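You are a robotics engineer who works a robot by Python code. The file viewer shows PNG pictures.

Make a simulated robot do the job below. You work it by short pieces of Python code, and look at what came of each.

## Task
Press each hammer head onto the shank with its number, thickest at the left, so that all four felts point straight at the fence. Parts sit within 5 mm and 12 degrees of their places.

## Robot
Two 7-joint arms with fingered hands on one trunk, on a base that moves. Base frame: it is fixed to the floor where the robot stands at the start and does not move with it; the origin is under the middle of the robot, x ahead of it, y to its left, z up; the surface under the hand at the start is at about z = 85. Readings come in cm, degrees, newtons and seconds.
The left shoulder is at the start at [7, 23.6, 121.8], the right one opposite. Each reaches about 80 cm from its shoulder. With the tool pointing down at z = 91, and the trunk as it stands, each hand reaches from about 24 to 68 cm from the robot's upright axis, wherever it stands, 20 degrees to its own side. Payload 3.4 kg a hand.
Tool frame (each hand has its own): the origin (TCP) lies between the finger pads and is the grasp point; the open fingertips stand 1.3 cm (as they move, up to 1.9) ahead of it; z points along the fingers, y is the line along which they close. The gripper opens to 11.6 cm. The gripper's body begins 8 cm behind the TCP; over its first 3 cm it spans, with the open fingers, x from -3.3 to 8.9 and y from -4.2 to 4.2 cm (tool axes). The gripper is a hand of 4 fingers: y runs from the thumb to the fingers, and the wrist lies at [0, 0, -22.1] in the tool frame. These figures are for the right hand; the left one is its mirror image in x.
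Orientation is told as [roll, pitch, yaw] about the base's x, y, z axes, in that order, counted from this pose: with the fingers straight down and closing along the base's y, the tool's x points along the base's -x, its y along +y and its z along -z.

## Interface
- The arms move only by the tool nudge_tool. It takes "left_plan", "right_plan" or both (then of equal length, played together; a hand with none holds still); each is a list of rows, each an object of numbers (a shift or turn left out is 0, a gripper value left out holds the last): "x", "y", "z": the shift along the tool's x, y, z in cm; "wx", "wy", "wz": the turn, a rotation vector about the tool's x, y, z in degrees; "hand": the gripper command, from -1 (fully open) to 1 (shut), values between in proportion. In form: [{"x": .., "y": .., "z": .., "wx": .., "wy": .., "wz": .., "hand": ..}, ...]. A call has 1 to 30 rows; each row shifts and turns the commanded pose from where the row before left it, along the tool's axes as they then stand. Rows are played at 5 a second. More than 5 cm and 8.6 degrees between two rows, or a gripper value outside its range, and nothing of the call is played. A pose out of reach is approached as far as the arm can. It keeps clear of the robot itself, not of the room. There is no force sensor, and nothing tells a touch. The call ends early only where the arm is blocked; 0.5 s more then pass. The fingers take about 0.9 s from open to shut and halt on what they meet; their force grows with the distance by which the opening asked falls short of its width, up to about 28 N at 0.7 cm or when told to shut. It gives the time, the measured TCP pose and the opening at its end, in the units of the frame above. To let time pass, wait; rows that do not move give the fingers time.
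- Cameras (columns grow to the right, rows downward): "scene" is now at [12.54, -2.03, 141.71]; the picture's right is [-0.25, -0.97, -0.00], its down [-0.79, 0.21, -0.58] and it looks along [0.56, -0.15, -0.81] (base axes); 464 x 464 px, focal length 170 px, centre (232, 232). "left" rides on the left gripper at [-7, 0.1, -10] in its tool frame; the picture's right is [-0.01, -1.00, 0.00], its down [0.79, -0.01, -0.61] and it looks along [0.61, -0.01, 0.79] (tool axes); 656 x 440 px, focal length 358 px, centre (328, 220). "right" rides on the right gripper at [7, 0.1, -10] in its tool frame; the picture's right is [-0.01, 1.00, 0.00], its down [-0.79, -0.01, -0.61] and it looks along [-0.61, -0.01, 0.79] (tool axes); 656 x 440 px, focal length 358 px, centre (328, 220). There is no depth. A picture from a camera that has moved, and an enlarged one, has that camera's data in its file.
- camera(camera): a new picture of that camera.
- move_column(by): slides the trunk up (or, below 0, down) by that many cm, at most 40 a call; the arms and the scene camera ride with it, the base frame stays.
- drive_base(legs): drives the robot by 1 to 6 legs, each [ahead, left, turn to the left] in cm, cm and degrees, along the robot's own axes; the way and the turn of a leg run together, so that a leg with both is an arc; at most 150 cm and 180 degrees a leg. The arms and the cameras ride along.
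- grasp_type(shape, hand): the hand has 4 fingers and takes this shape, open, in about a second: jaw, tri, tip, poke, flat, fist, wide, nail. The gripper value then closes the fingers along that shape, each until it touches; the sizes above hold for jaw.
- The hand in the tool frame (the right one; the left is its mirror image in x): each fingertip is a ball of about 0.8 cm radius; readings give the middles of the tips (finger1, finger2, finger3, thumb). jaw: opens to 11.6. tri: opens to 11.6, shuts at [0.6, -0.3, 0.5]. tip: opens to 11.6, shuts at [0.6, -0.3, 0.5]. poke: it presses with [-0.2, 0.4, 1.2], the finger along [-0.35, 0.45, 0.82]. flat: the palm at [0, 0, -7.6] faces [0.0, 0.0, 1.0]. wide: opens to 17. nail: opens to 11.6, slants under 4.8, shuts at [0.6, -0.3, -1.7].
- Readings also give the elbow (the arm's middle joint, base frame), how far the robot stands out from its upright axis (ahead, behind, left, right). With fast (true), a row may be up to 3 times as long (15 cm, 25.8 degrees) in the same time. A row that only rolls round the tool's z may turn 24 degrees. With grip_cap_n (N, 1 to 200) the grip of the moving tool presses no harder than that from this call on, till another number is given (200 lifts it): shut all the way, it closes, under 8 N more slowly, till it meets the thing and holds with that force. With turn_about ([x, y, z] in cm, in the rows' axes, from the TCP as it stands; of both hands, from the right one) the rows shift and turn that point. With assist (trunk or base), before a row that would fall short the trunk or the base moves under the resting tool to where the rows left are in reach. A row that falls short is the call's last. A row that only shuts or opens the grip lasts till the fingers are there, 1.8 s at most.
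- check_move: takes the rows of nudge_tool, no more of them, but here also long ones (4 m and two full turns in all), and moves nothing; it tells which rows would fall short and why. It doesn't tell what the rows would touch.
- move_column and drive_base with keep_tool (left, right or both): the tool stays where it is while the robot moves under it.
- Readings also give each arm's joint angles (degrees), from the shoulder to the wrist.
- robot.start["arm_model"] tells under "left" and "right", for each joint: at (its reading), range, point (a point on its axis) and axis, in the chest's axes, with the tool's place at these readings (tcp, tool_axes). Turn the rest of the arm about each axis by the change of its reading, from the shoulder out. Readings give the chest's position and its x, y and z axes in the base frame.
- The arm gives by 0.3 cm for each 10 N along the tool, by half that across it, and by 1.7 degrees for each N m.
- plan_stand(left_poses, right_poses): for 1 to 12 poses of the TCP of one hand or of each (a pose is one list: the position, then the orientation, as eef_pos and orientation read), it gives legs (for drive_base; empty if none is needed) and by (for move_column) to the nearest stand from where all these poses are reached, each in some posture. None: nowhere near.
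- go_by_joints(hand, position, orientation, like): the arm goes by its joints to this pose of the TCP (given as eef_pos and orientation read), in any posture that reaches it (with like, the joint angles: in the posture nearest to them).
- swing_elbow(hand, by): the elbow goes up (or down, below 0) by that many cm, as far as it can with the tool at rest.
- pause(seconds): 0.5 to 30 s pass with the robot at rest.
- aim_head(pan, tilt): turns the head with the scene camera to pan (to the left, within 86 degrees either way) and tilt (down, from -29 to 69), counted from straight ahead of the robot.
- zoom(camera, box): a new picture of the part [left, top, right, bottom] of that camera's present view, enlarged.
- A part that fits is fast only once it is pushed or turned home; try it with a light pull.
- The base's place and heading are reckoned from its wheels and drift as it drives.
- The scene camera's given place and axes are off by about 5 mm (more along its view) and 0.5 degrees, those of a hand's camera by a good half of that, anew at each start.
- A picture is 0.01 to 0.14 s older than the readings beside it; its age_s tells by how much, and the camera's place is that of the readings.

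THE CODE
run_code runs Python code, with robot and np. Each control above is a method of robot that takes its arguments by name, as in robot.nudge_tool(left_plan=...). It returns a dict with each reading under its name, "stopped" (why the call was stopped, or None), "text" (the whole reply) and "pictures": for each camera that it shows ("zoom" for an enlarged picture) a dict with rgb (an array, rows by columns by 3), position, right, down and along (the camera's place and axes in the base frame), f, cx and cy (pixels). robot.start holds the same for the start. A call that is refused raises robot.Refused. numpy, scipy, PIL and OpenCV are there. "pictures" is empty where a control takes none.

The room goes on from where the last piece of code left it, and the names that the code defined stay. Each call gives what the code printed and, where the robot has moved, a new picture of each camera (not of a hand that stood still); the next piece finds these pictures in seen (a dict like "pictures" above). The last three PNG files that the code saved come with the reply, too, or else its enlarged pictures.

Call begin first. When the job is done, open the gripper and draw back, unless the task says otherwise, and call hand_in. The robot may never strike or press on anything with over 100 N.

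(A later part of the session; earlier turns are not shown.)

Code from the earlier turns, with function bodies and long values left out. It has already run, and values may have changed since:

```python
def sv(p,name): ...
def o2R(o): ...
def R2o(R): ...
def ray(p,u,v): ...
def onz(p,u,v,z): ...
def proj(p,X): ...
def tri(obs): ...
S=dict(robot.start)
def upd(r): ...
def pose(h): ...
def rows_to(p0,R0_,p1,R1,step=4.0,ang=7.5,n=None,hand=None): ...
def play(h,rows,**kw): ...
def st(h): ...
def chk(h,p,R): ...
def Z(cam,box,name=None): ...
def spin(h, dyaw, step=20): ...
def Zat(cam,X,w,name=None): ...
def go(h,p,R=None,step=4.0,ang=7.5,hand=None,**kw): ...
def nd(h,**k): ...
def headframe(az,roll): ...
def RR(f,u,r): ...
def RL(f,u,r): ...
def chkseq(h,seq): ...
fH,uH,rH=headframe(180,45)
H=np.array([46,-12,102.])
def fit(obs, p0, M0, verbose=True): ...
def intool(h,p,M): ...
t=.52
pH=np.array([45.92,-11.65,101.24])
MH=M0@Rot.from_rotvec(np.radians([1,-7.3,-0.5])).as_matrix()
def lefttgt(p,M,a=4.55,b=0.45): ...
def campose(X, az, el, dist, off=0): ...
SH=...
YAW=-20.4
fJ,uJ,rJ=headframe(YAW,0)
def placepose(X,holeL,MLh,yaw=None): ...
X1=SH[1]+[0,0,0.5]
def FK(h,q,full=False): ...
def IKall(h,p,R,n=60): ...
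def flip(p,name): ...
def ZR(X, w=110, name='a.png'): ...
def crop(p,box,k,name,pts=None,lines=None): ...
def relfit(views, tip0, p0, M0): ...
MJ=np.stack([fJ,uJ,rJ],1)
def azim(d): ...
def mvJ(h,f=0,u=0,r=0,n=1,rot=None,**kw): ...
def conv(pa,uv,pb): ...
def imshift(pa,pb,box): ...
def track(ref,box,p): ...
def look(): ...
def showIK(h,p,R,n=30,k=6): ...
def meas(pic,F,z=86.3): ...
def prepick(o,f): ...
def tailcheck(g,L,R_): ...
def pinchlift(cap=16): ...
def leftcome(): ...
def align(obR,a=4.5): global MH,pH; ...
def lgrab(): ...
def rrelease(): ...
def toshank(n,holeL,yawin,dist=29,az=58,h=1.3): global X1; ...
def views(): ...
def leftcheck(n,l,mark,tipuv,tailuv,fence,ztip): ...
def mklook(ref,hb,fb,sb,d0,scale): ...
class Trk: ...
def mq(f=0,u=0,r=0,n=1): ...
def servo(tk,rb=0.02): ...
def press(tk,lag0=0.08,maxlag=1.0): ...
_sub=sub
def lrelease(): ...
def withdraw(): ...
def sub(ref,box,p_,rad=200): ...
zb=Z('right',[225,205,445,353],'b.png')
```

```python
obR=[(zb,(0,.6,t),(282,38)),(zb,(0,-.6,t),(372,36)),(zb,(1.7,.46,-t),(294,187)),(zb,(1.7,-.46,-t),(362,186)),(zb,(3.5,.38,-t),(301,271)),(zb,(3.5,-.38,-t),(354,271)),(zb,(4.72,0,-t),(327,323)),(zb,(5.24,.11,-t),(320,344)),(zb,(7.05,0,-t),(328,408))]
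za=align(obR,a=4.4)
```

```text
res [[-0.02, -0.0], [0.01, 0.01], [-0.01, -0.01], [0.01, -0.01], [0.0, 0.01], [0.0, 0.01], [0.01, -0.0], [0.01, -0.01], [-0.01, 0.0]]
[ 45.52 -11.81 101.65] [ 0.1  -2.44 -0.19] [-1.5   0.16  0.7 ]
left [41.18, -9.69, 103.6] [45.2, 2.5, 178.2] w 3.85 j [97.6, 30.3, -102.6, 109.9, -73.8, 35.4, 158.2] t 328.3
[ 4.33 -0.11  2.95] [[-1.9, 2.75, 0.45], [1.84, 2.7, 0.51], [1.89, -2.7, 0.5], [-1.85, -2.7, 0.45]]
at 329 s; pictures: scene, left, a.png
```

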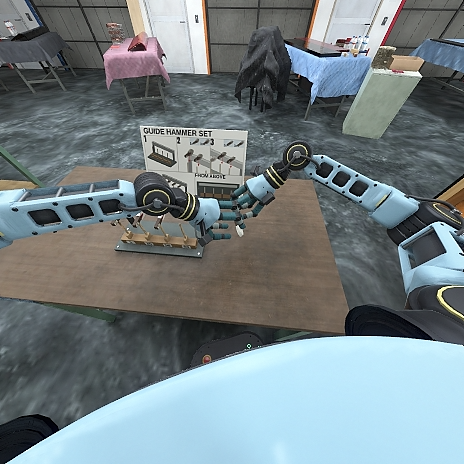

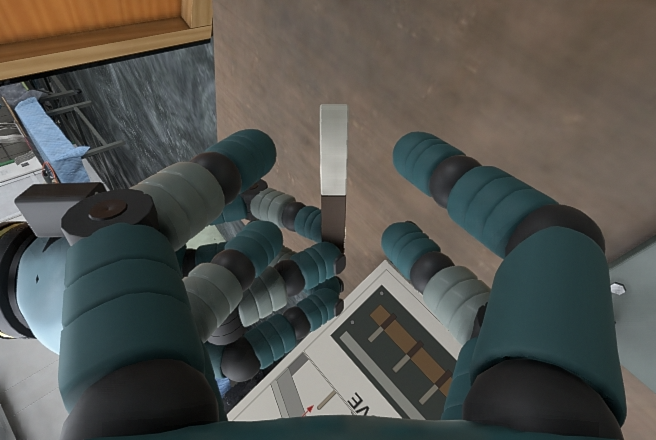

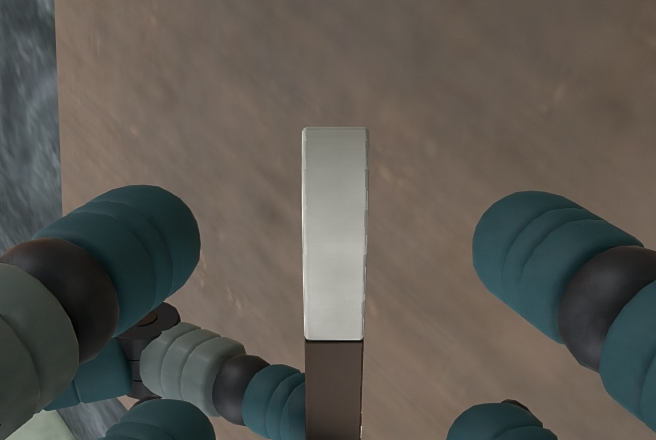

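```python
play('left',[dict(x=0.05,y=-0.03,z=0.82),dict(z=0.81),dict(z=0.8),{},{}]); st('left'); print(intool('left',pH,MH)[0]); print(S['left_fingertips'],S['right_fingertips'])
zb=Z('right',[205,205,465,380],'b.png')
zc=Zat('scene',H+2*fH,78,'c.png')
```

```text
left [41.22, -11.32, 101.66] [45.3, 2.5, 178.3] w 3.85 j [97.2, 26.2, -105.6, 107.3, -75.0, 31.9, 159.3] t 329.8
[4.31 0.11 0.4 ]
[[-1.9, 2.75, 0.45], [1.84, 2.7, 0.51], [1.89, -2.7, 0.5], [-1.85, -2.7, 0.45]] [[1.89, 0.47, 0.39], [-1.9, 1.3, 0.38], [-1.95, -1.0, 0.41], [1.84, -0.51, 0.29]]
at 330 s; pictures: scene, left, b.png, c.png
```

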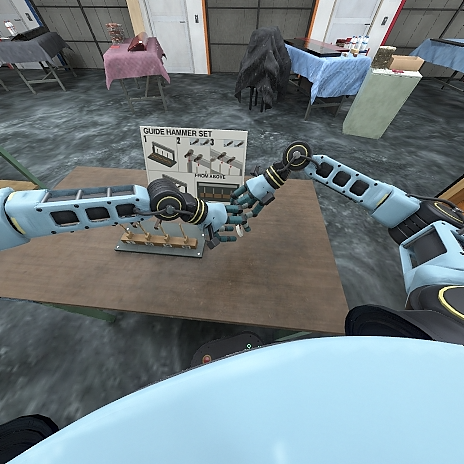

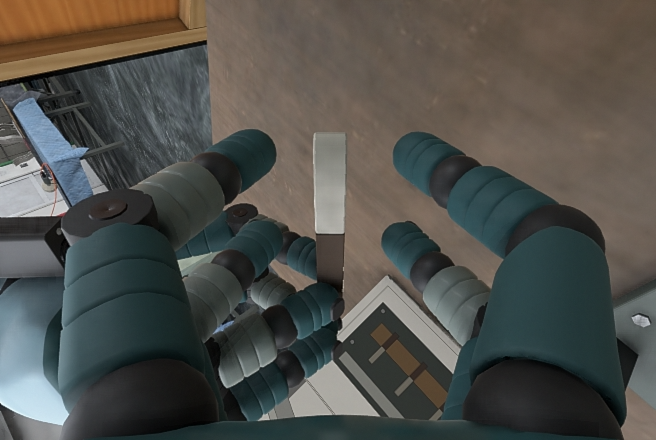

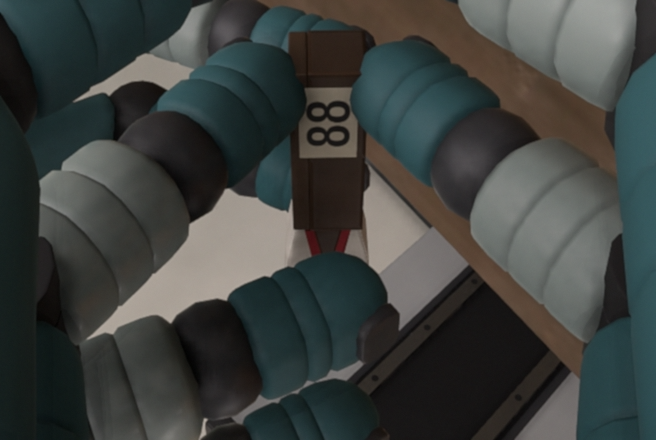

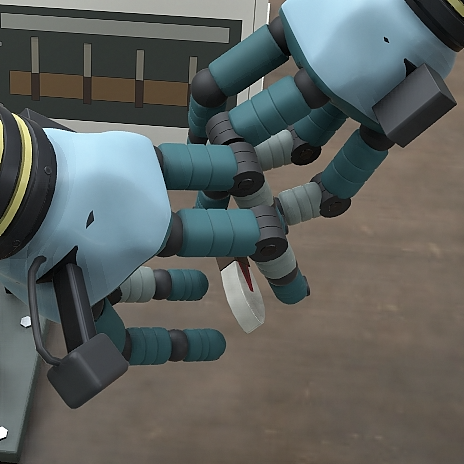

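```python
nd('left',y=0.07)
zb=lgrab()
zc=Zat('scene',H+2*fH,78,'c.png')
```

```text
[41.26, -11.37, 101.69] [45.3, 2.5, 178.3] 3.85 [[-1.9, 2.75, 0.45], [1.84, 2.7, 0.51], [1.89, -2.7, 0.5], [-1.85, -2.7, 0.45]]
[41.26, -11.37, 101.69] [45.3, 2.5, 178.3] 0.93 [[-1.84, 0.97, 0.4], [1.85, 1.1, 0.56], [1.87, -1.21, 0.51], [-1.93, -1.16, 0.36]]
[41.18, -11.23, 101.72] [45.3, 2.5, 178.3] 0.89 [[-1.84, 0.97, 0.4], [1.93, 0.94, 0.58], [1.94, -1.05, 0.39], [-1.92, -1.05, 0.45]]
at 334 s; pictures: scene, left, b.png, c.png
```

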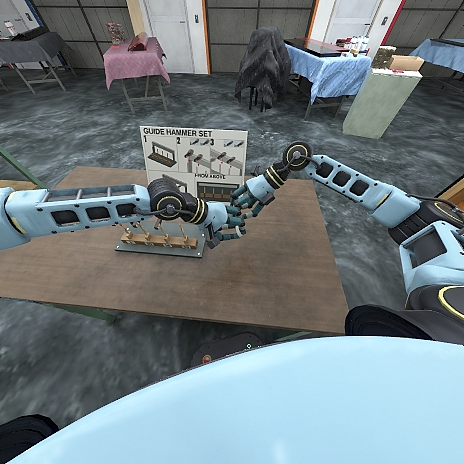

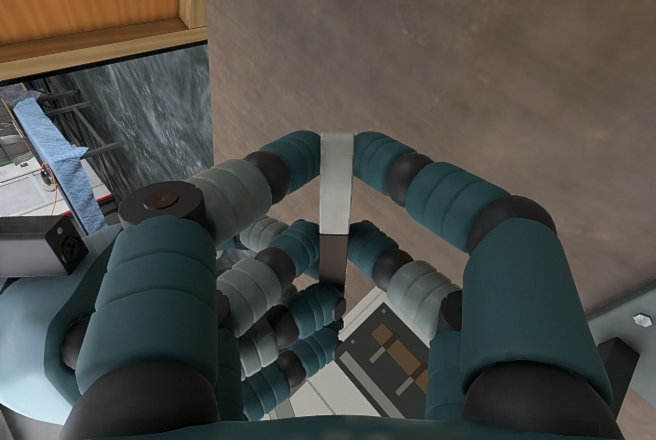

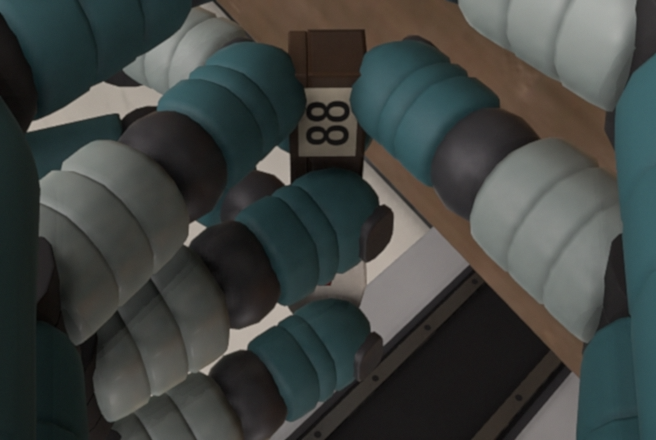

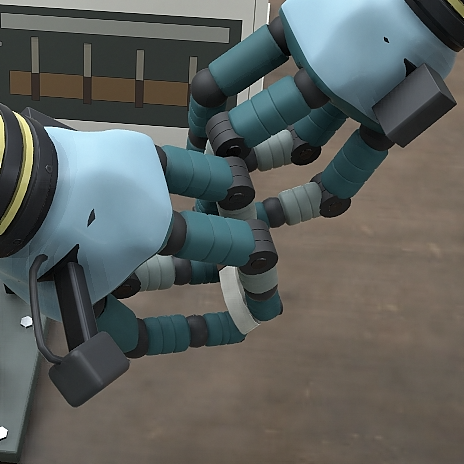

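```python
v1,v1b=rrelease()
```

```text
[47.02, -12.22, 102.26] [-44.8, 0.2, 180.0] 3.42 [[1.82, 2.53, 0.52], [-1.87, 2.51, 0.49], [-1.92, -2.63, 0.42], [1.85, -2.56, 0.49]]
right [49.7, -17.83, 107.56] [-44.8, 0.4, 179.9] w 3.42 j [62.3, 58.0, -51.0, 94.8, -65.6, 81.2, -57.6] t 336.1
[41.15, -11.24, 101.74] [45.3, 2.5, 178.3] 0.88 [[-1.88, 0.85, 0.38], [1.92, 0.91, 0.5], [1.92, -0.98, 0.33], [-1.87, -1.09, 0.35]]
right [46.18, -22.98, 104.13] [-44.9, 0.2, 179.9] w 3.44 j [52.6, 70.4, -48.8, 100.4, -60.1, 77.9, -66.9] t 337.9
right [42.44, -20.91, 98.44] [0.0, -67.7, 90.2] w 7.57 j [38.3, 75.1, -56.6, 98.4, -32.5, 64.8, -6.9] t 341.1
at 342 s; pictures: scene, right, a.png, b.png
```

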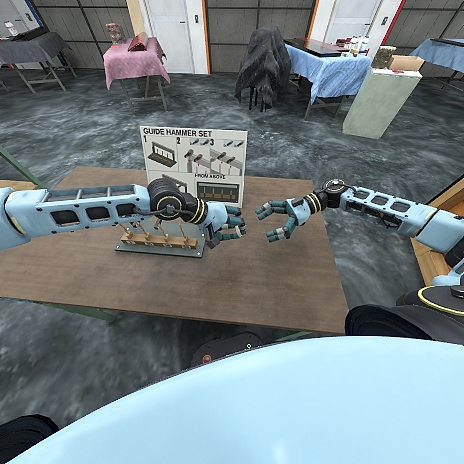

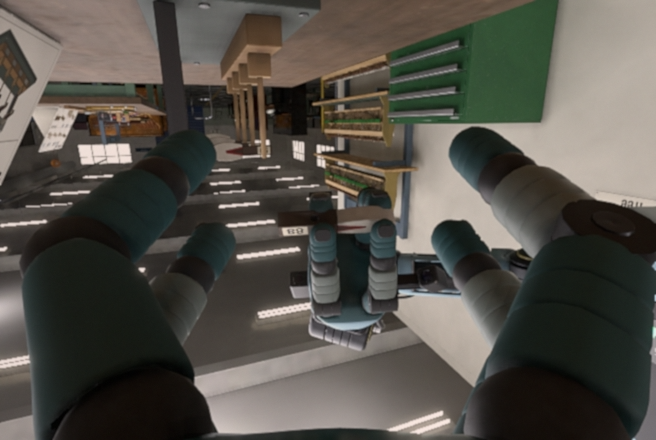

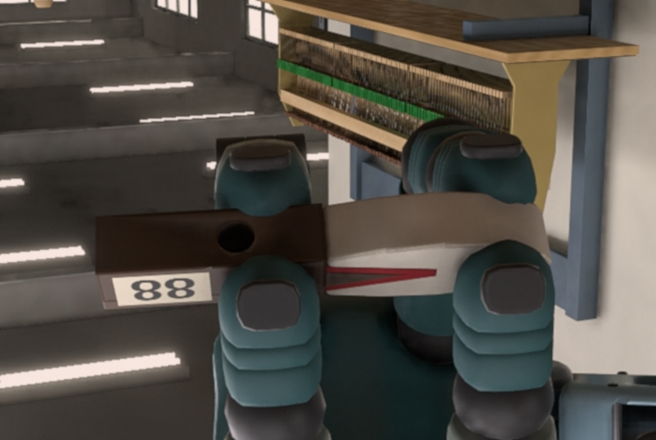

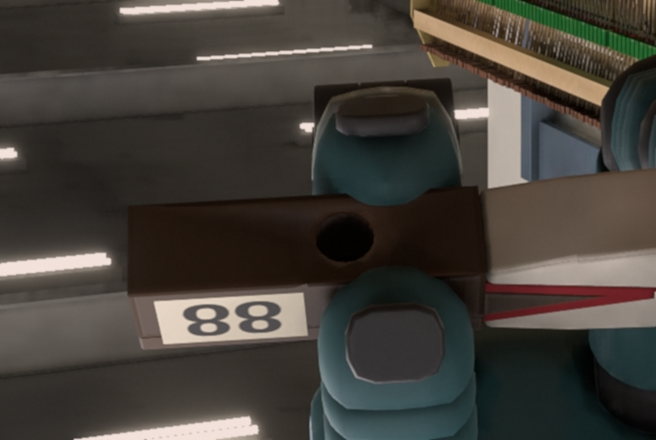

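```python
toshank(88,np.array([2.68,0,.85]),-1.0,dist=25,az=62,h=1.2)
a1,s1,l1=views()
```

```text
right [42.9, -27.05, 101.9] [-0.2, -67.7, 90.3] w 7.56 j [40.3, 79.3, -53.5, 91.9, -29.0, 75.6, -7.8] t 342.7
left [42.05, -4.08, 112.17] [0.1, -0.1, 179.8] w 0.91 j [121.4, 8.1, -103.1, 86.8, -58.3, 84.5, 163.4] t 344.9
left [42.07, -4.13, 112.15] [0.3, 0.3, -20.1] w 0.96 j [104.4, 8.7, -84.1, 86.3, -76.2, 99.0, -30.7] t 348.9
left [51.49, 4.72, 109.09] [-0.4, -0.4, -19.2] w 0.97 j [100.2, 18.4, -87.2, 77.2, -82.0, 97.3, -49.6] t 350.4
left [51.73, 4.73, 103.34] [0.3, 0.2, -19.2] w 0.96 j [95.1, 18.6, -90.4, 78.6, -85.8, 92.3, -49.1] t 351.5
left [51.62, 4.63, 101.26] [-0.1, 0.1, -19.7] w 0.96 j [94.6, 18.9, -92.8, 79.2, -85.3, 89.4, -49.5] t 352.7
right [43.16, -17.65, 107.09] [0.5, -75.4, 71.7] w 5.77 j [35.6, 89.5, -52.3, 120.2, -14.8, 39.2, -4.6] t 354.6
right [41.8, -7.76, 106.87] [-1.1, -75.3, 63.2] w 5.75 j [58.1, 80.9, -78.6, 137.7, -70.7, 6.2, 51.1] t 355.8
right [42.76, -6.44, 104.1] [1.1, -75.4, 60.8] w 5.75 j [60.3, 75.4, -85.6, 133.5, -79.0, 2.7, 56.2] t 356.8
at 357 s; pictures: scene, right, left, a.png, b.png, c.png
```

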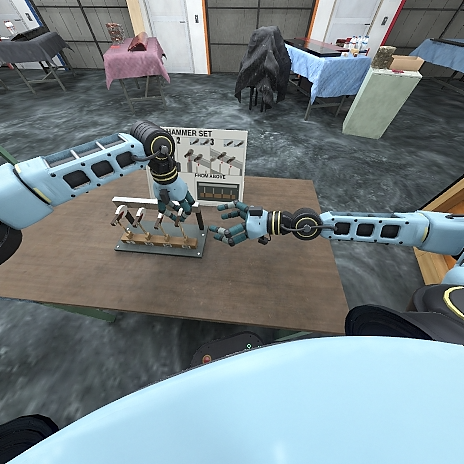

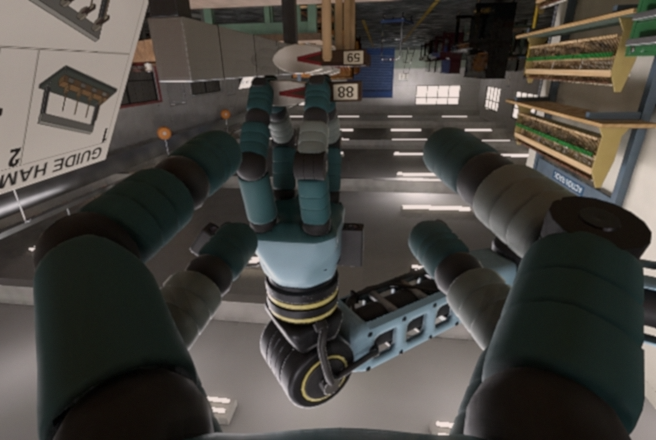

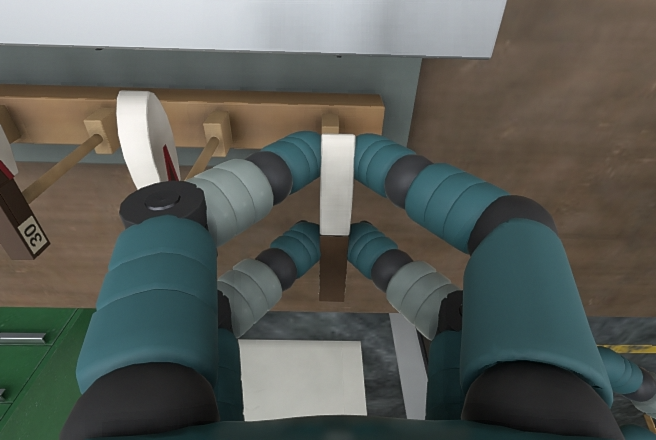

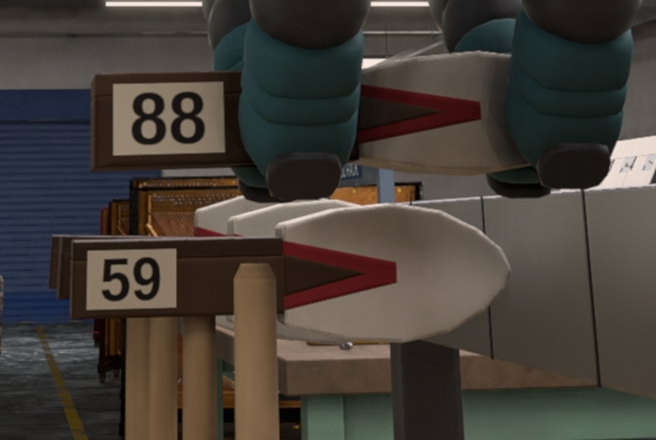

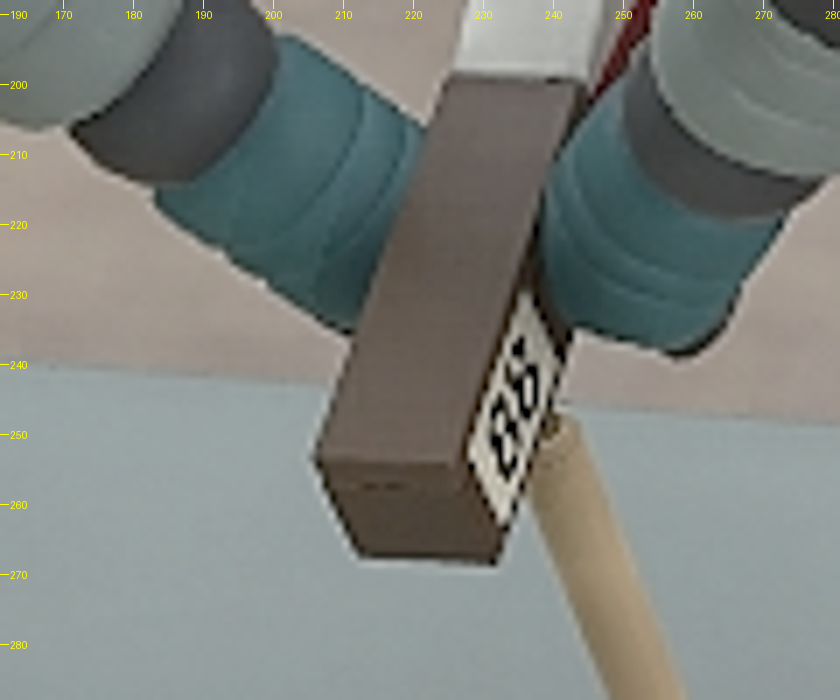

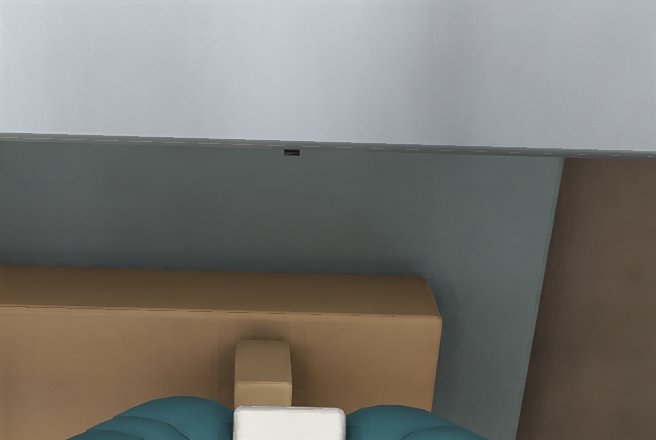

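```python
mq(0,0.3,-0.2)
play('left',[{},{}])
a1,s1,l1=views()
```

```text
cmd [ 0.   0.3 -0.2] tcp [51.67, 4.87, 101.49]
at 359 s; pictures: scene, a.png, b.png, c.png
```

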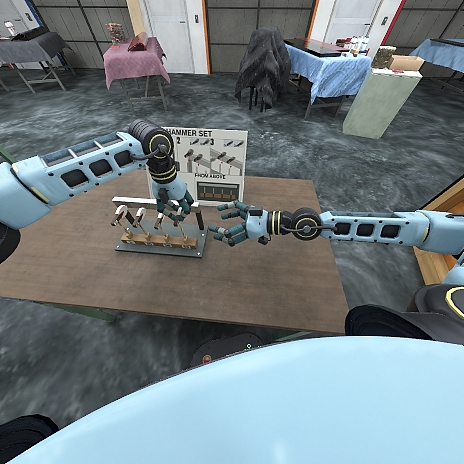

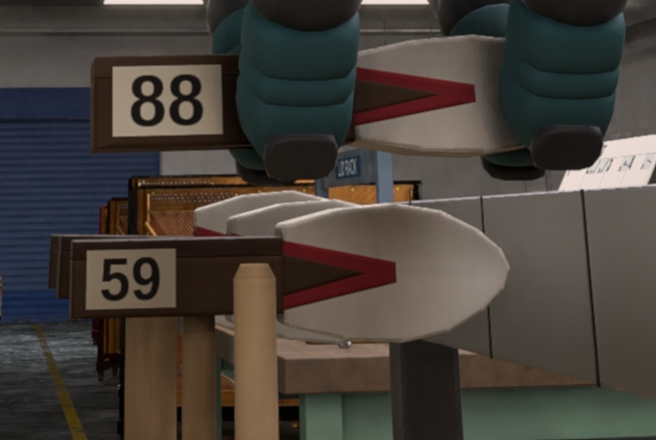

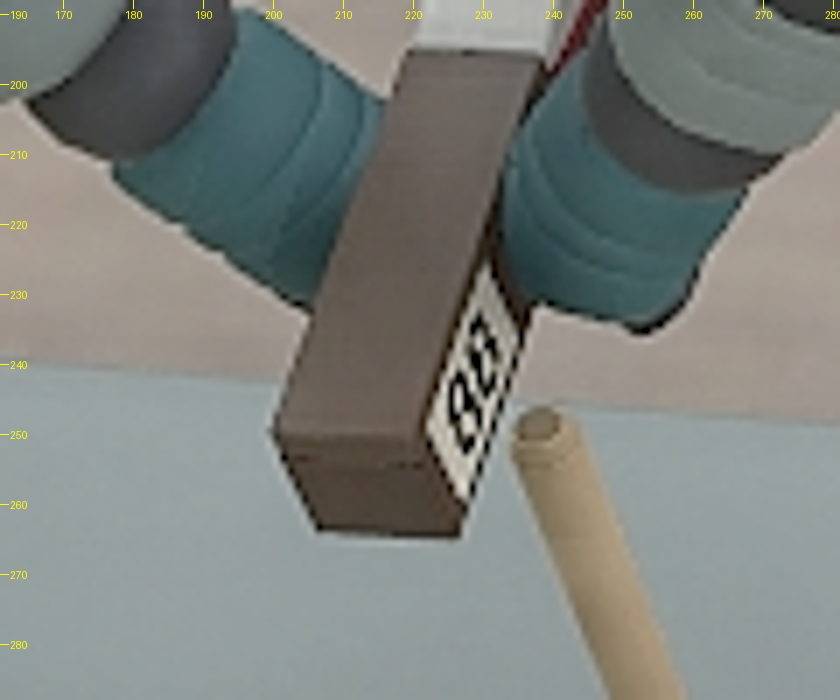

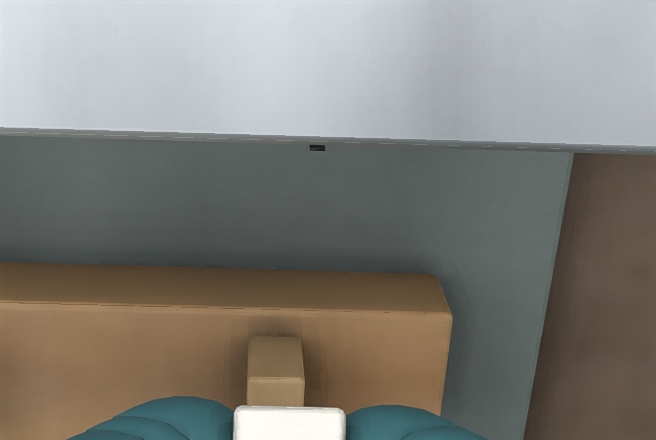

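```python
vA=(a1,[((0,.6,t),(97,56)),((0,-.6,t),(95,148)),((0,.6,-t),(91,62)),((.22,.46,t),(113,66)),((.22,-.46,t),(112,137)),((1.7,.46,t),(221,64)),((1.7,-.46,t),(223,135)),((4.72,0,t),(438,94)),((5.24,.11,t),(475,84))],(254,263))
vS=(s1,[((0,.6,-t),(199.6,249.2)),((0,.6,t),(220.6,250.3)),((0,-.6,t),(226.7,265.2)),((0,-.6,-t),(206.2,263.8)),((.22,.46,t),(222.2,248.2)),((.22,-.46,t),(227.3,259.8)),((1.7,.46,t),(230.2,224.6)),((1.7,-.46,t),(235.2,236)),((3.5,.6,-t),(218.6,194.5)),((3.5,.6,t),(238.2,195.6))],(238,248.6))
p,M=relfit([vA,vS],SH[88],SH[88]+[0,0,2]-2*fJ,MJ)
seen['left']=robot.camera(camera='left')['pictures']['left']
leftcheck(88,l1,(317,148),(289,406),(332,301),[(0,42),(490,56)],101.3)
tk=Trk(88,a1,s1,p,M,(108,60,226,140),[(20,325,130,420),(290,372,470,420)],(214,228,234,260),(245,285,340,380))
tk()
```

```text
rms 0.025 max 0.073 shifts [ 0.26  0.02 -0.06 -0.07]
hole - tip (f,u,r) [-0.01  1.5  -0.15]  rot about f,u,r [-0.2   0.65  1.14]
fence -20.74 head -20.37 mark [7.28 1.15 0.25] tip [5.24 2.05 0.05] tail [-1.83  2.65  0.06] hole r - mark line -0.15
   off(f,u,r) [-0.01  1.5  -0.15] res [-0.02  0.01  0.01 -0.05] q [1. 1. 1. 1.]
at 359 s; pictures: a.png, b.png
```

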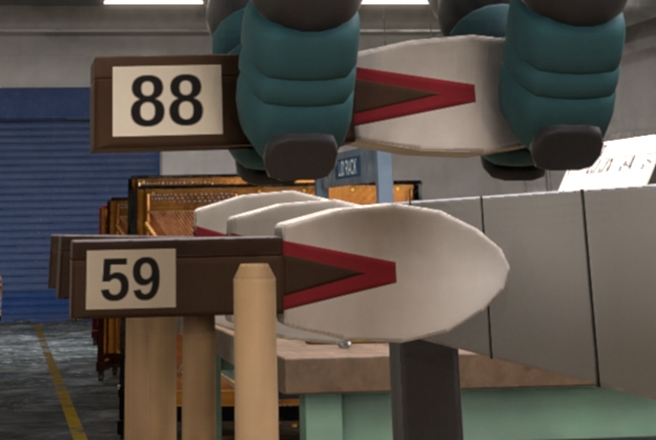

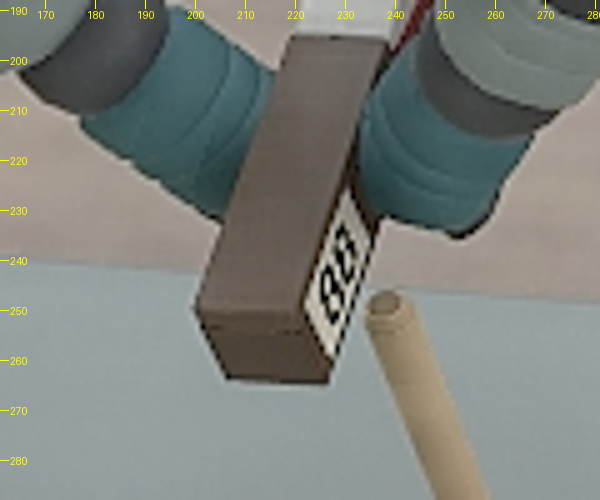

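```python
mq(0,-0.5,0.12,n=2); tk()
servo(tk,rb=0.02)
```

```text
cmd [ 0.   -0.5   0.12] tcp [51.6, 4.7, 101.09]
   off(f,u,r) [-0.01  0.99 -0.03] res [-0.16  0.1   0.07 -0.37] q [0.97 0.99 0.71 0.97]
cmd [ 0.   -0.2   0.04] tcp [51.65, 4.56, 100.88]
   off(f,u,r) [-0.06  0.83  0.05] res [ 0.   -0.   -0.    0.01] q [0.95 0.96 0.81 0.99]
cmd [ 0.04 -0.2  -0.02] tcp [51.64, 4.81, 100.72]
   off(f,u,r) [ 0.05  0.62 -0.  ] res [-0.02  0.02  0.01 -0.06] q [0.94 0.8  0.68 0.97]
cmd [-0.04 -0.2   0.02] tcp [51.66, 4.74, 100.62]
   off(f,u,r) [-0.02  0.43  0.03] res [-0.11  0.07  0.04 -0.26] q [0.91 0.89 0.85 0.97]
cmd [ 0.01 -0.2  -0.01] tcp [51.56, 4.74, 100.29]
   off(f,u,r) [0.02 0.27 0.  ] res [-0.07  0.04  0.03 -0.17] q [0.89 0.95 0.86 0.99]
cmd [-0.01 -0.13  0.01] tcp [51.53, 4.77, 100.22]
   off(f,u,r) [-0.04  0.1  -0.03] res [-0.05  0.03  0.02 -0.13] q [0.88 0.9  0.81 0.99]
cmd [0.03 0.   0.04] tcp [51.56, 4.67, 100.09]
   off(f,u,r) [0.02 0.07 0.06] res [-0.11  0.07  0.04 -0.27] q [0.86 0.96 0.85 0.99]
cmd [-0.01 -0.13 -0.02] tcp [51.61, 4.69, 100.05]
   off(f,u,r) [0.07 0.03 0.03] res [-0.09  0.06  0.03 -0.22] q [0.85 0.94 0.81 0.99]
cmd [-0.03 -0.13 -0.01] tcp [51.6, 4.67, 100.01]
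   off(f,u,r) [ 0.01 -0.08  0.  ] res [-0.12  0.08  0.05 -0.29] q [0.86 0.85 0.87 0.97]
cmd [-0.01 -0.13  0.01] tcp [51.59, 4.79, 99.91]
   off(f,u,r) [ 0.04 -0.16 -0.01] res [-0.08  0.05  0.03 -0.19] q [0.83 0.84 0.8  0.96]
at 366 s; pictures: scene, left, a.png, b.png
```

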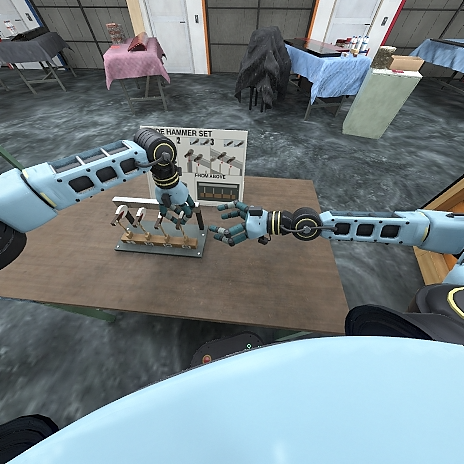

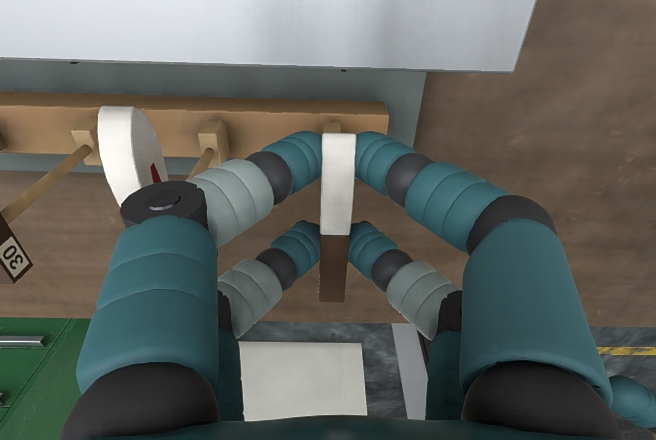

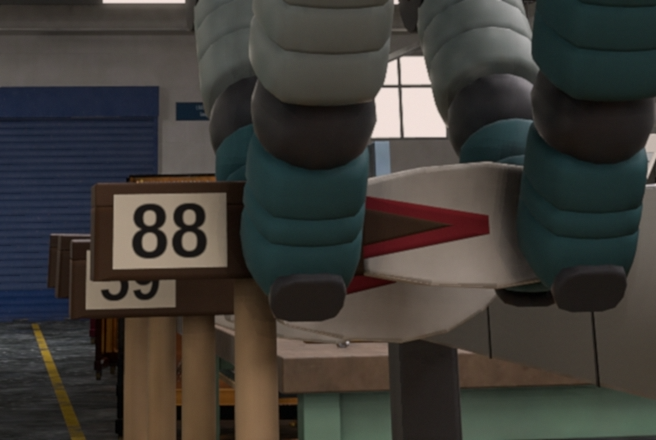

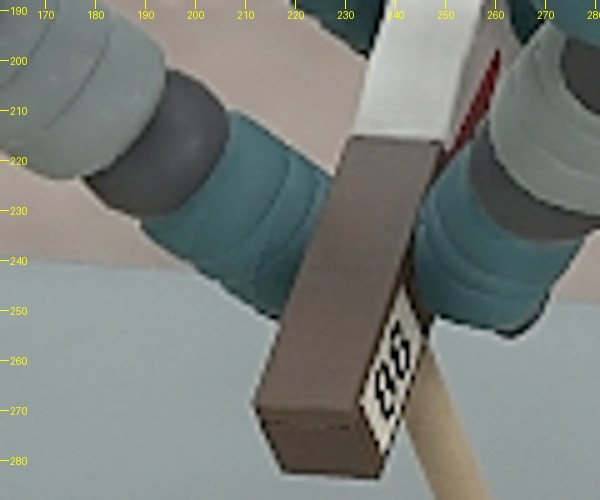

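```python
tk.stA=[(20,335,130,420),(290,392,470,425)]
def press(tk,lag0=0.1,maxlag=0.95):
    d0=-tk.off[1]; cmd=lag0; d=d0
    for i in range(14):
        mq(0,-0.18,0,n=2); cmd+=0.18; last=d; d=-tk()[1]; lag=cmd-(d-d0); print('      depth',round(d,2),'lag',round(lag,2))
        if d>0.75 and d-last<0.04 and lag>0.8: break
        if lag>maxlag or (d<0.2 and lag>0.55): print('lag limit'); break
    return lag
def sub(ref,box,p_,rad=230): return _sub(ref,box,p_,rad if rad!=40 else 50)
lag=press(tk)
```

```text
cmd [ 0.   -0.18  0.  ] tcp [51.74, 4.65, 99.79]
   off(f,u,r) [ 0.05 -0.24 -0.01] res [-0.27  0.17  0.1  -0.65] q [0.82 0.96 0.65 0.97]
      depth 0.24 lag 0.2
cmd [ 0.   -0.18  0.  ] tcp [51.65, 4.67, 99.85]
   off(f,u,r) [ 0.03 -0.28 -0.02] res [-0.15  0.09  0.05 -0.35] q [0.82 0.92 0.7  0.97]
      depth 0.28 lag 0.35
cmd [ 0.   -0.18  0.  ] tcp [51.65, 4.59, 99.56]
   off(f,u,r) [ 0.08 -0.35 -0.  ] res [-0.41  0.26  0.15 -0.99] q [0.8  0.94 0.77 0.98]
      depth 0.35 lag 0.46
cmd [ 0.   -0.18  0.  ] tcp [51.56, 4.77, 99.43]
   off(f,u,r) [ 0.05 -0.39  0.01] res [-0.45  0.28  0.16 -1.07] q [0.79 0.93 0.59 0.95]
      depth 0.39 lag 0.6
cmd [ 0.   -0.18  0.  ] tcp [51.63, 4.61, 99.42]
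   off(f,u,r) [ 0.05 -0.44  0.02] res [-0.33  0.2   0.12 -0.79] q [0.79 0.78 0.65 0.96]
      depth 0.44 lag 0.72
cmd [ 0.   -0.18  0.  ] tcp [51.52, 4.73, 99.06]
   off(f,u,r) [ 0.04 -0.78  0.  ] res [-0.34  0.21  0.12 -0.82] q [0.74 0.94 0.77 0.95]
      depth 0.78 lag 0.56
cmd [ 0.   -0.18  0.  ] tcp [51.6, 4.63, 99.13]
   off(f,u,r) [ 0.06 -0.84 -0.01] res [-0.34  0.21  0.12 -0.84] q [0.72 0.8  0.6  0.96]
      depth 0.84 lag 0.68
cmd [ 0.   -0.18  0.  ] tcp [51.62, 4.66, 99.05]
   off(f,u,r) [ 0.08 -0.84  0.01] res [-0.47  0.29  0.16 -1.15] q [0.71 0.79 0.62 0.94]
      depth 0.84 lag 0.86
at 373 s; pictures: scene, left, a.png, b.png
```

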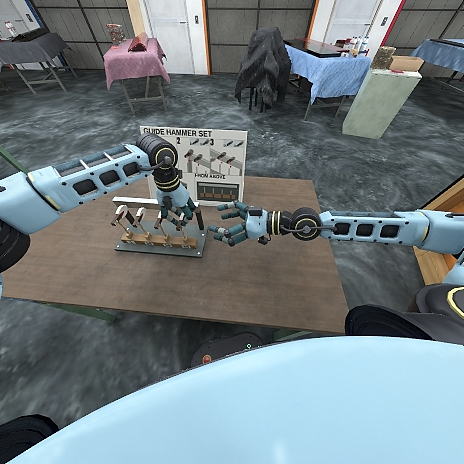

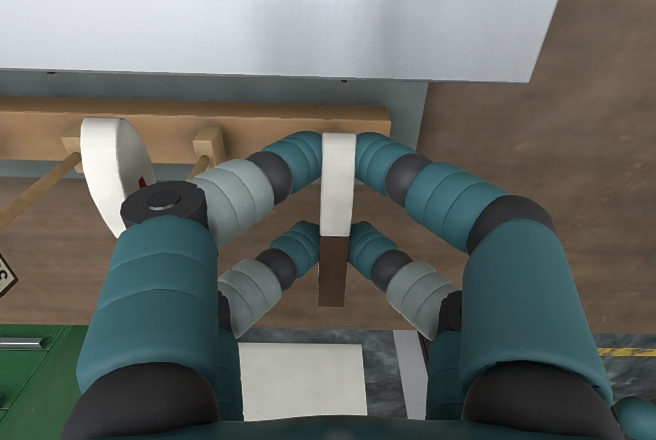

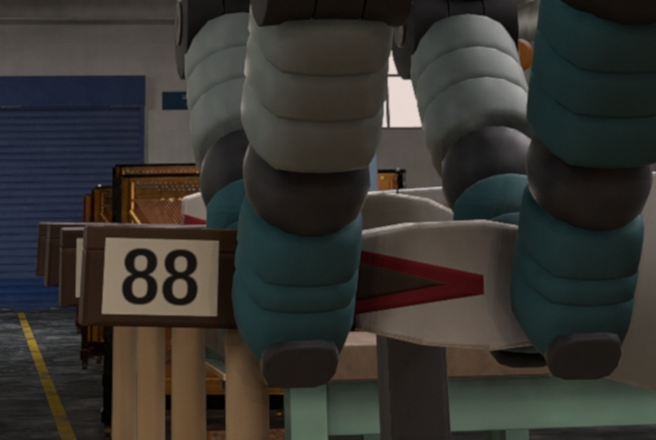

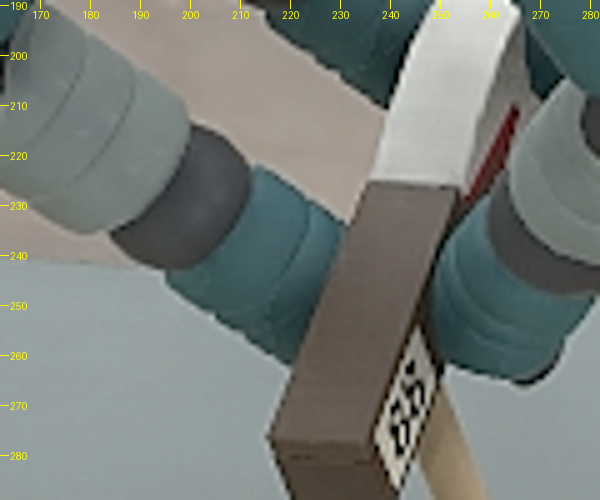

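```python
mq(0,0.78,0,n=5); tk()
mq(0,0.25,0,n=2); tk()
mq(0,-0.25,0,n=2); tk()
```

```text
cmd [0.   0.78 0.  ] tcp [51.62, 4.58, 99.06]
   off(f,u,r) [ 0.03 -0.91 -0.  ] res [-0.17  0.1   0.06 -0.41] q [0.72 0.83 0.75 0.96]
cmd [0.   0.25 0.  ] tcp [51.79, 4.66, 99.17]
   off(f,u,r) [ 0.02 -0.91  0.01] res [-0.25  0.16  0.08 -0.62] q [0.72 0.92 0.77 0.97]
cmd [ 0.   -0.25  0.  ] tcp [51.58, 4.66, 99.34]
   off(f,u,r) [-0.03 -0.86  0.  ] res [-0.14  0.09  0.05 -0.35] q [0.72 0.71 0.62 0.96]
at 376 s; pictures: scene, a.png, b.png
```

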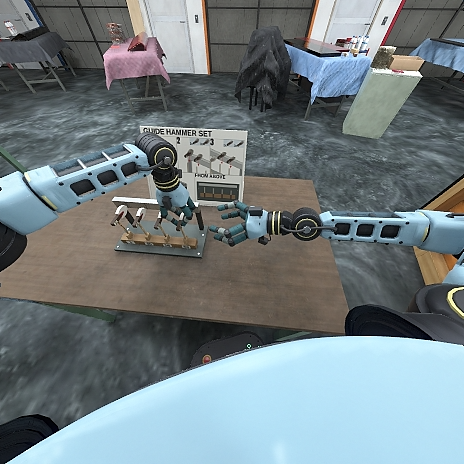

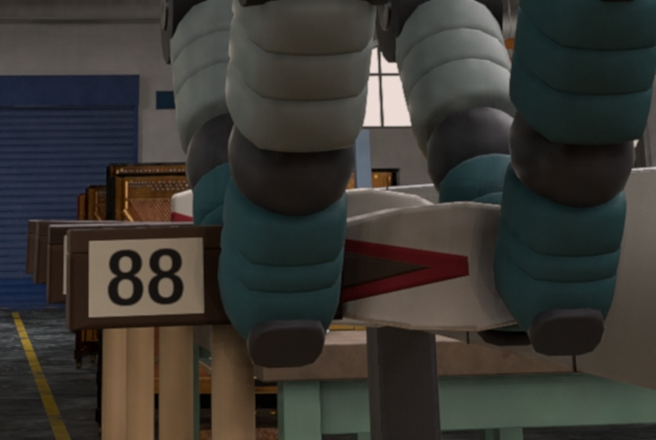

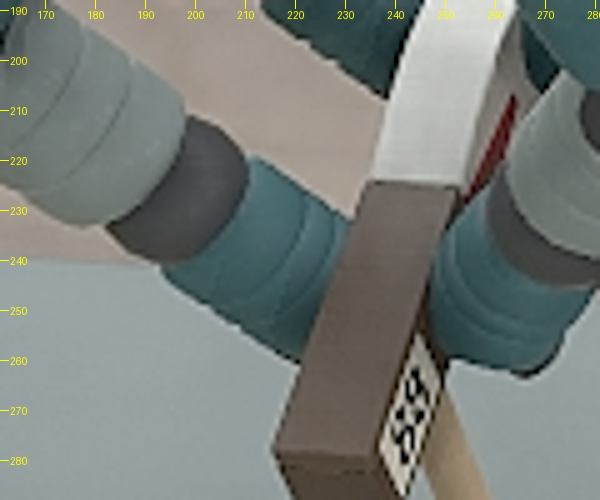

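```python
mq(0,-0.12,0)
lrelease()
```

```text
cmd [ 0.   -0.12  0.  ] tcp [51.59, 4.65, 99.3]
[51.59, 4.59, 99.04] [-0.1, -0.1, -19.8] 3.17 [[-1.9, 2.32, 0.52], [1.94, 2.34, 0.49], [1.89, -2.29, 0.41], [-1.79, -2.26, 0.38]]
moved (f,u,r) [-0.03  7.03 -0.1 ] pos [51.62, 4.69, 106.07] [-0.1, 0.0, -19.7] [[-1.9, 2.32, 0.52], [1.94, 2.34, 0.49], [1.89, -2.29, 0.41], [-1.79, -2.26, 0.38]]
at 380 s; pictures: scene, left, a.png, b.png
```

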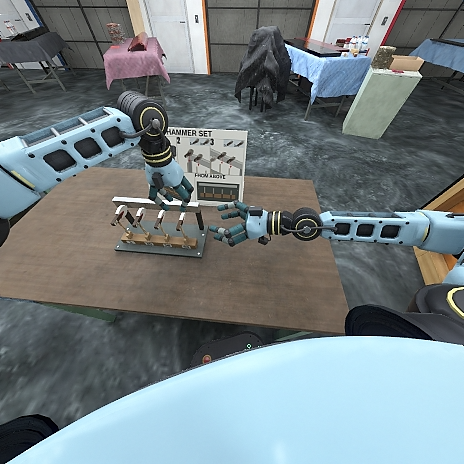

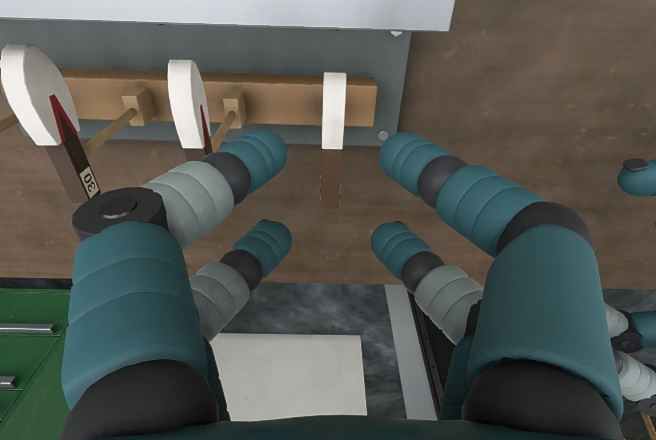

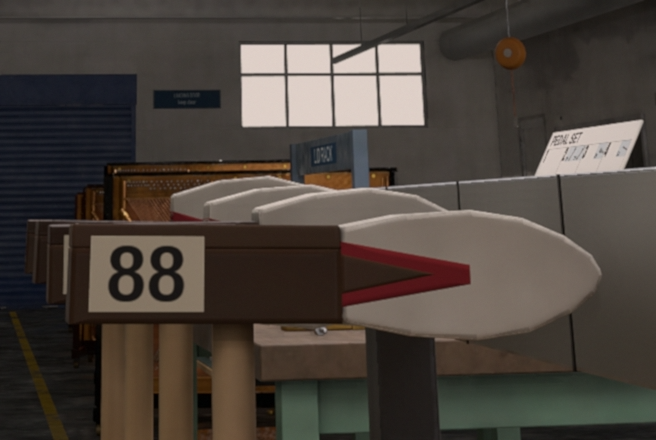

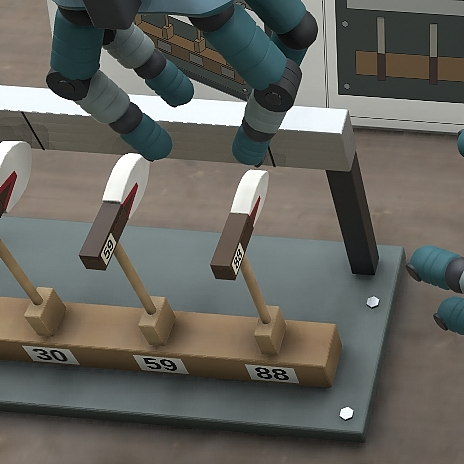

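```python
go('right',pose('right')[0]+[0,-8,6])
go('right',[42,-26,112],campose(X1,70,1,30,off=10)[1],hand=-1)
C=(SH[30]+SH[59])/2+3.8*fJ
go('left',[51.6,4.7,113],[0,0,YAW])
go('left',[C[0],C[1],119],[0,0,YAW],hand=-1)
play('left',[{},{},{}])
t1=Z('left',[150,0,340,127],'a.png'); t2=Z('left',[320,0,510,127],'b.png')
Z('scene',[105,175,215,270],'c.png');
```

```text
right [42.79, -14.35, 110.21] [0.8, -75.2, 60.8] w 5.75 j [38.8, 94.1, -52.5, 134.7, -18.4, 18.8, 6.6] t 381.0
right [41.97, -26.01, 112.02] [0.1, -63.7, 70.2] w 11.56 j [40.7, 104.1, -46.5, 117.6, -18.8, 52.8, 8.5] t 382.1
left [51.41, 4.78, 112.79] [-0.1, 0.0, -20.2] w 3.11 j [104.2, 16.6, -86.1, 73.5, -79.0, 101.2, -51.8] t 383.0
left [56.37, 13.87, 119.28] [0.0, 0.3, -20.7] w 11.56 j [109.7, 18.8, -85.3, 55.2, -80.4, 109.5, -71.9] t 384.4
at 385 s; pictures: scene, right, left, a.png, b.png, c.png
```

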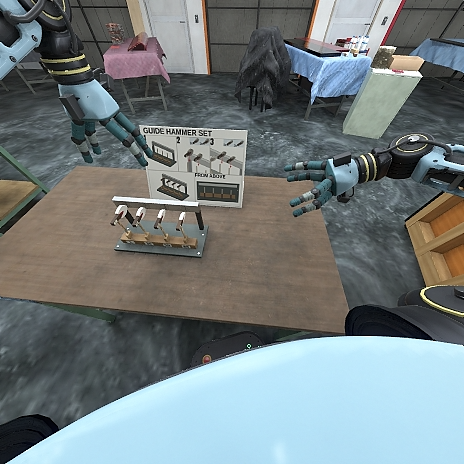

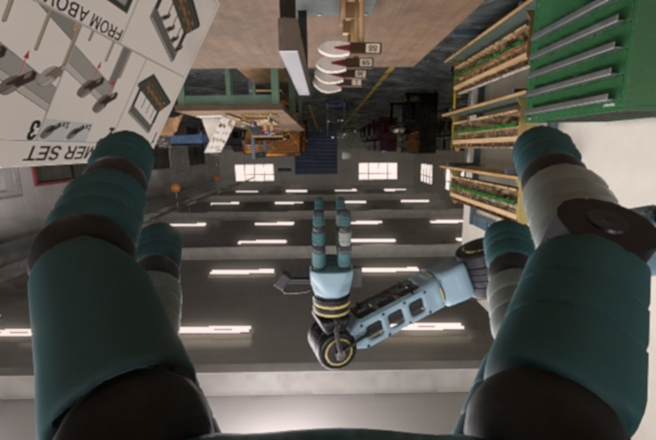

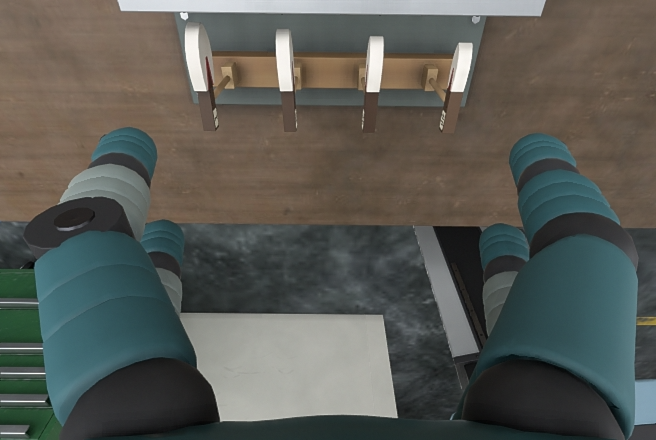

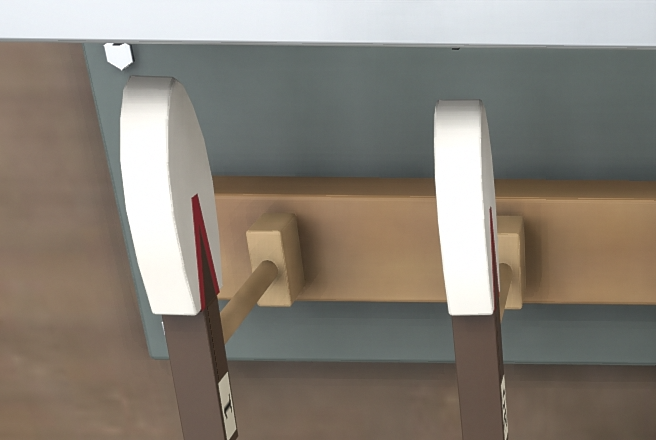

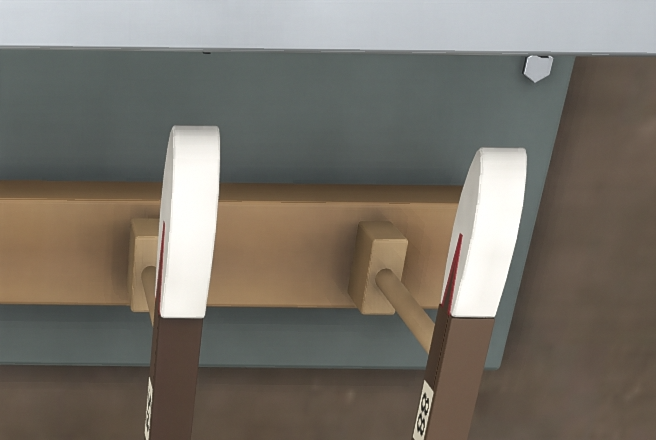

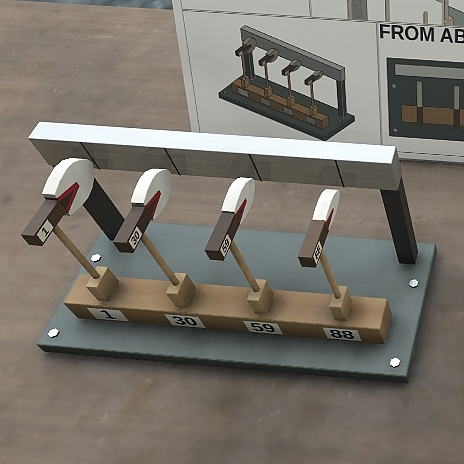

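```python
lc=seen['left']
fa=azim(onz(lc,542,15.5,100.4)-onz(lc,121,11,100.4))+90
for n,pic,tip,tail in [(1,t1,(151,77),(209.5,130.5)),(30,t1,(459,100),(290,131.5)),(59,t2,(196,126),(369.5,132.5)),(88,t2,(503,148),(448.5,133))]:
    a=onz(pic,*tip,98.9); b=onz(lc,*tail,99.5); print(n,'angle to the fence normal',round(azim(a-b)-fa,1),'len',round(np.linalg.norm((a-b)[:2]),2))
go('left',[44,24,120],[0,0,-10])
r=upd(robot.pause(seconds=3))
Z('scene',[100,120,260,280],'a.png'); ZR((SH[30]+SH[59])/2+2*fJ,150,'b.png');
```

```text
1 angle to the fence normal -1.8 len 8.34
30 angle to the fence normal 1.0 len 7.98
59 angle to the fence normal -0.1 len 7.55
88 angle to the fence normal 0.3 len 7.15
left [43.95, 24.19, 119.88] [0.0, -0.3, -10.0] w 11.56 j [118.9, 53.5, -90.2, 99.1, -68.8, 109.3, -50.7] t 386.7
at 390 s; pictures: scene, left, a.png, b.png
```

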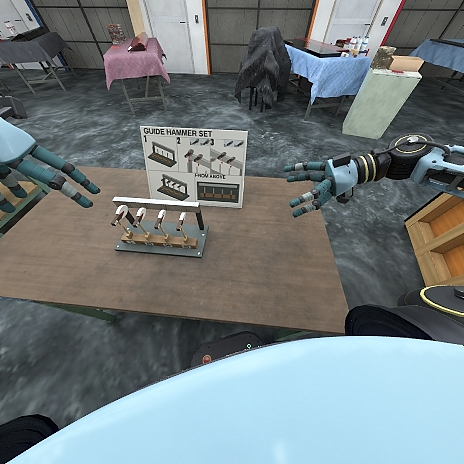

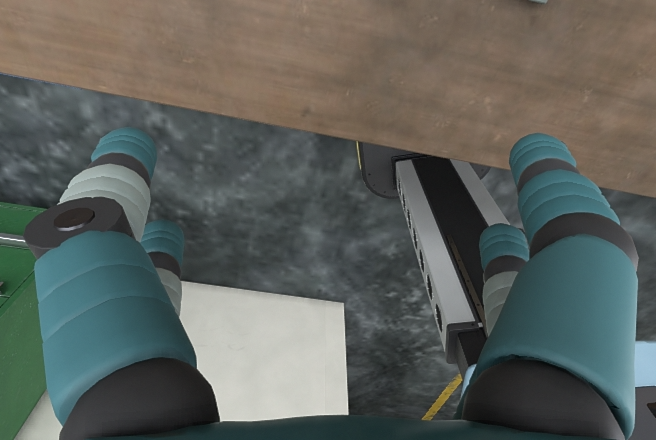

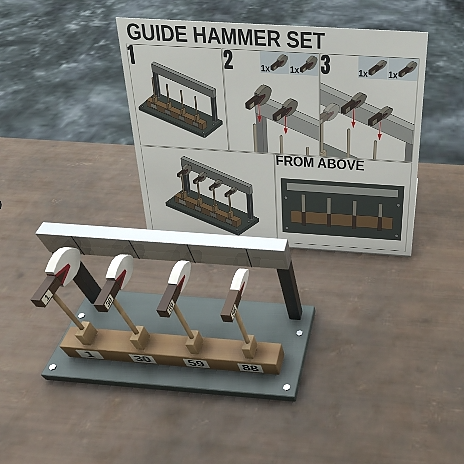

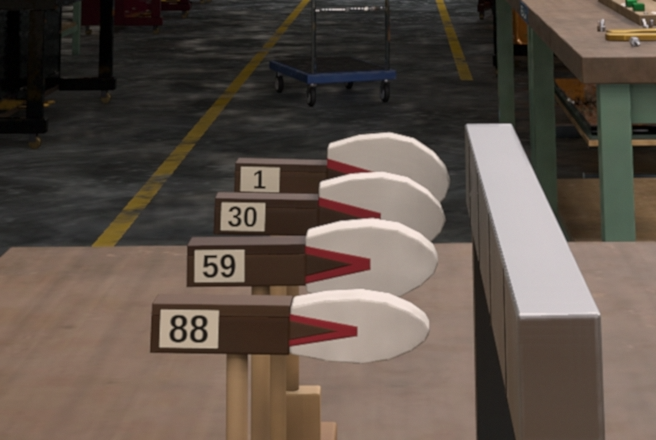

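Request:
hand_in()

```text
Handed in.
```

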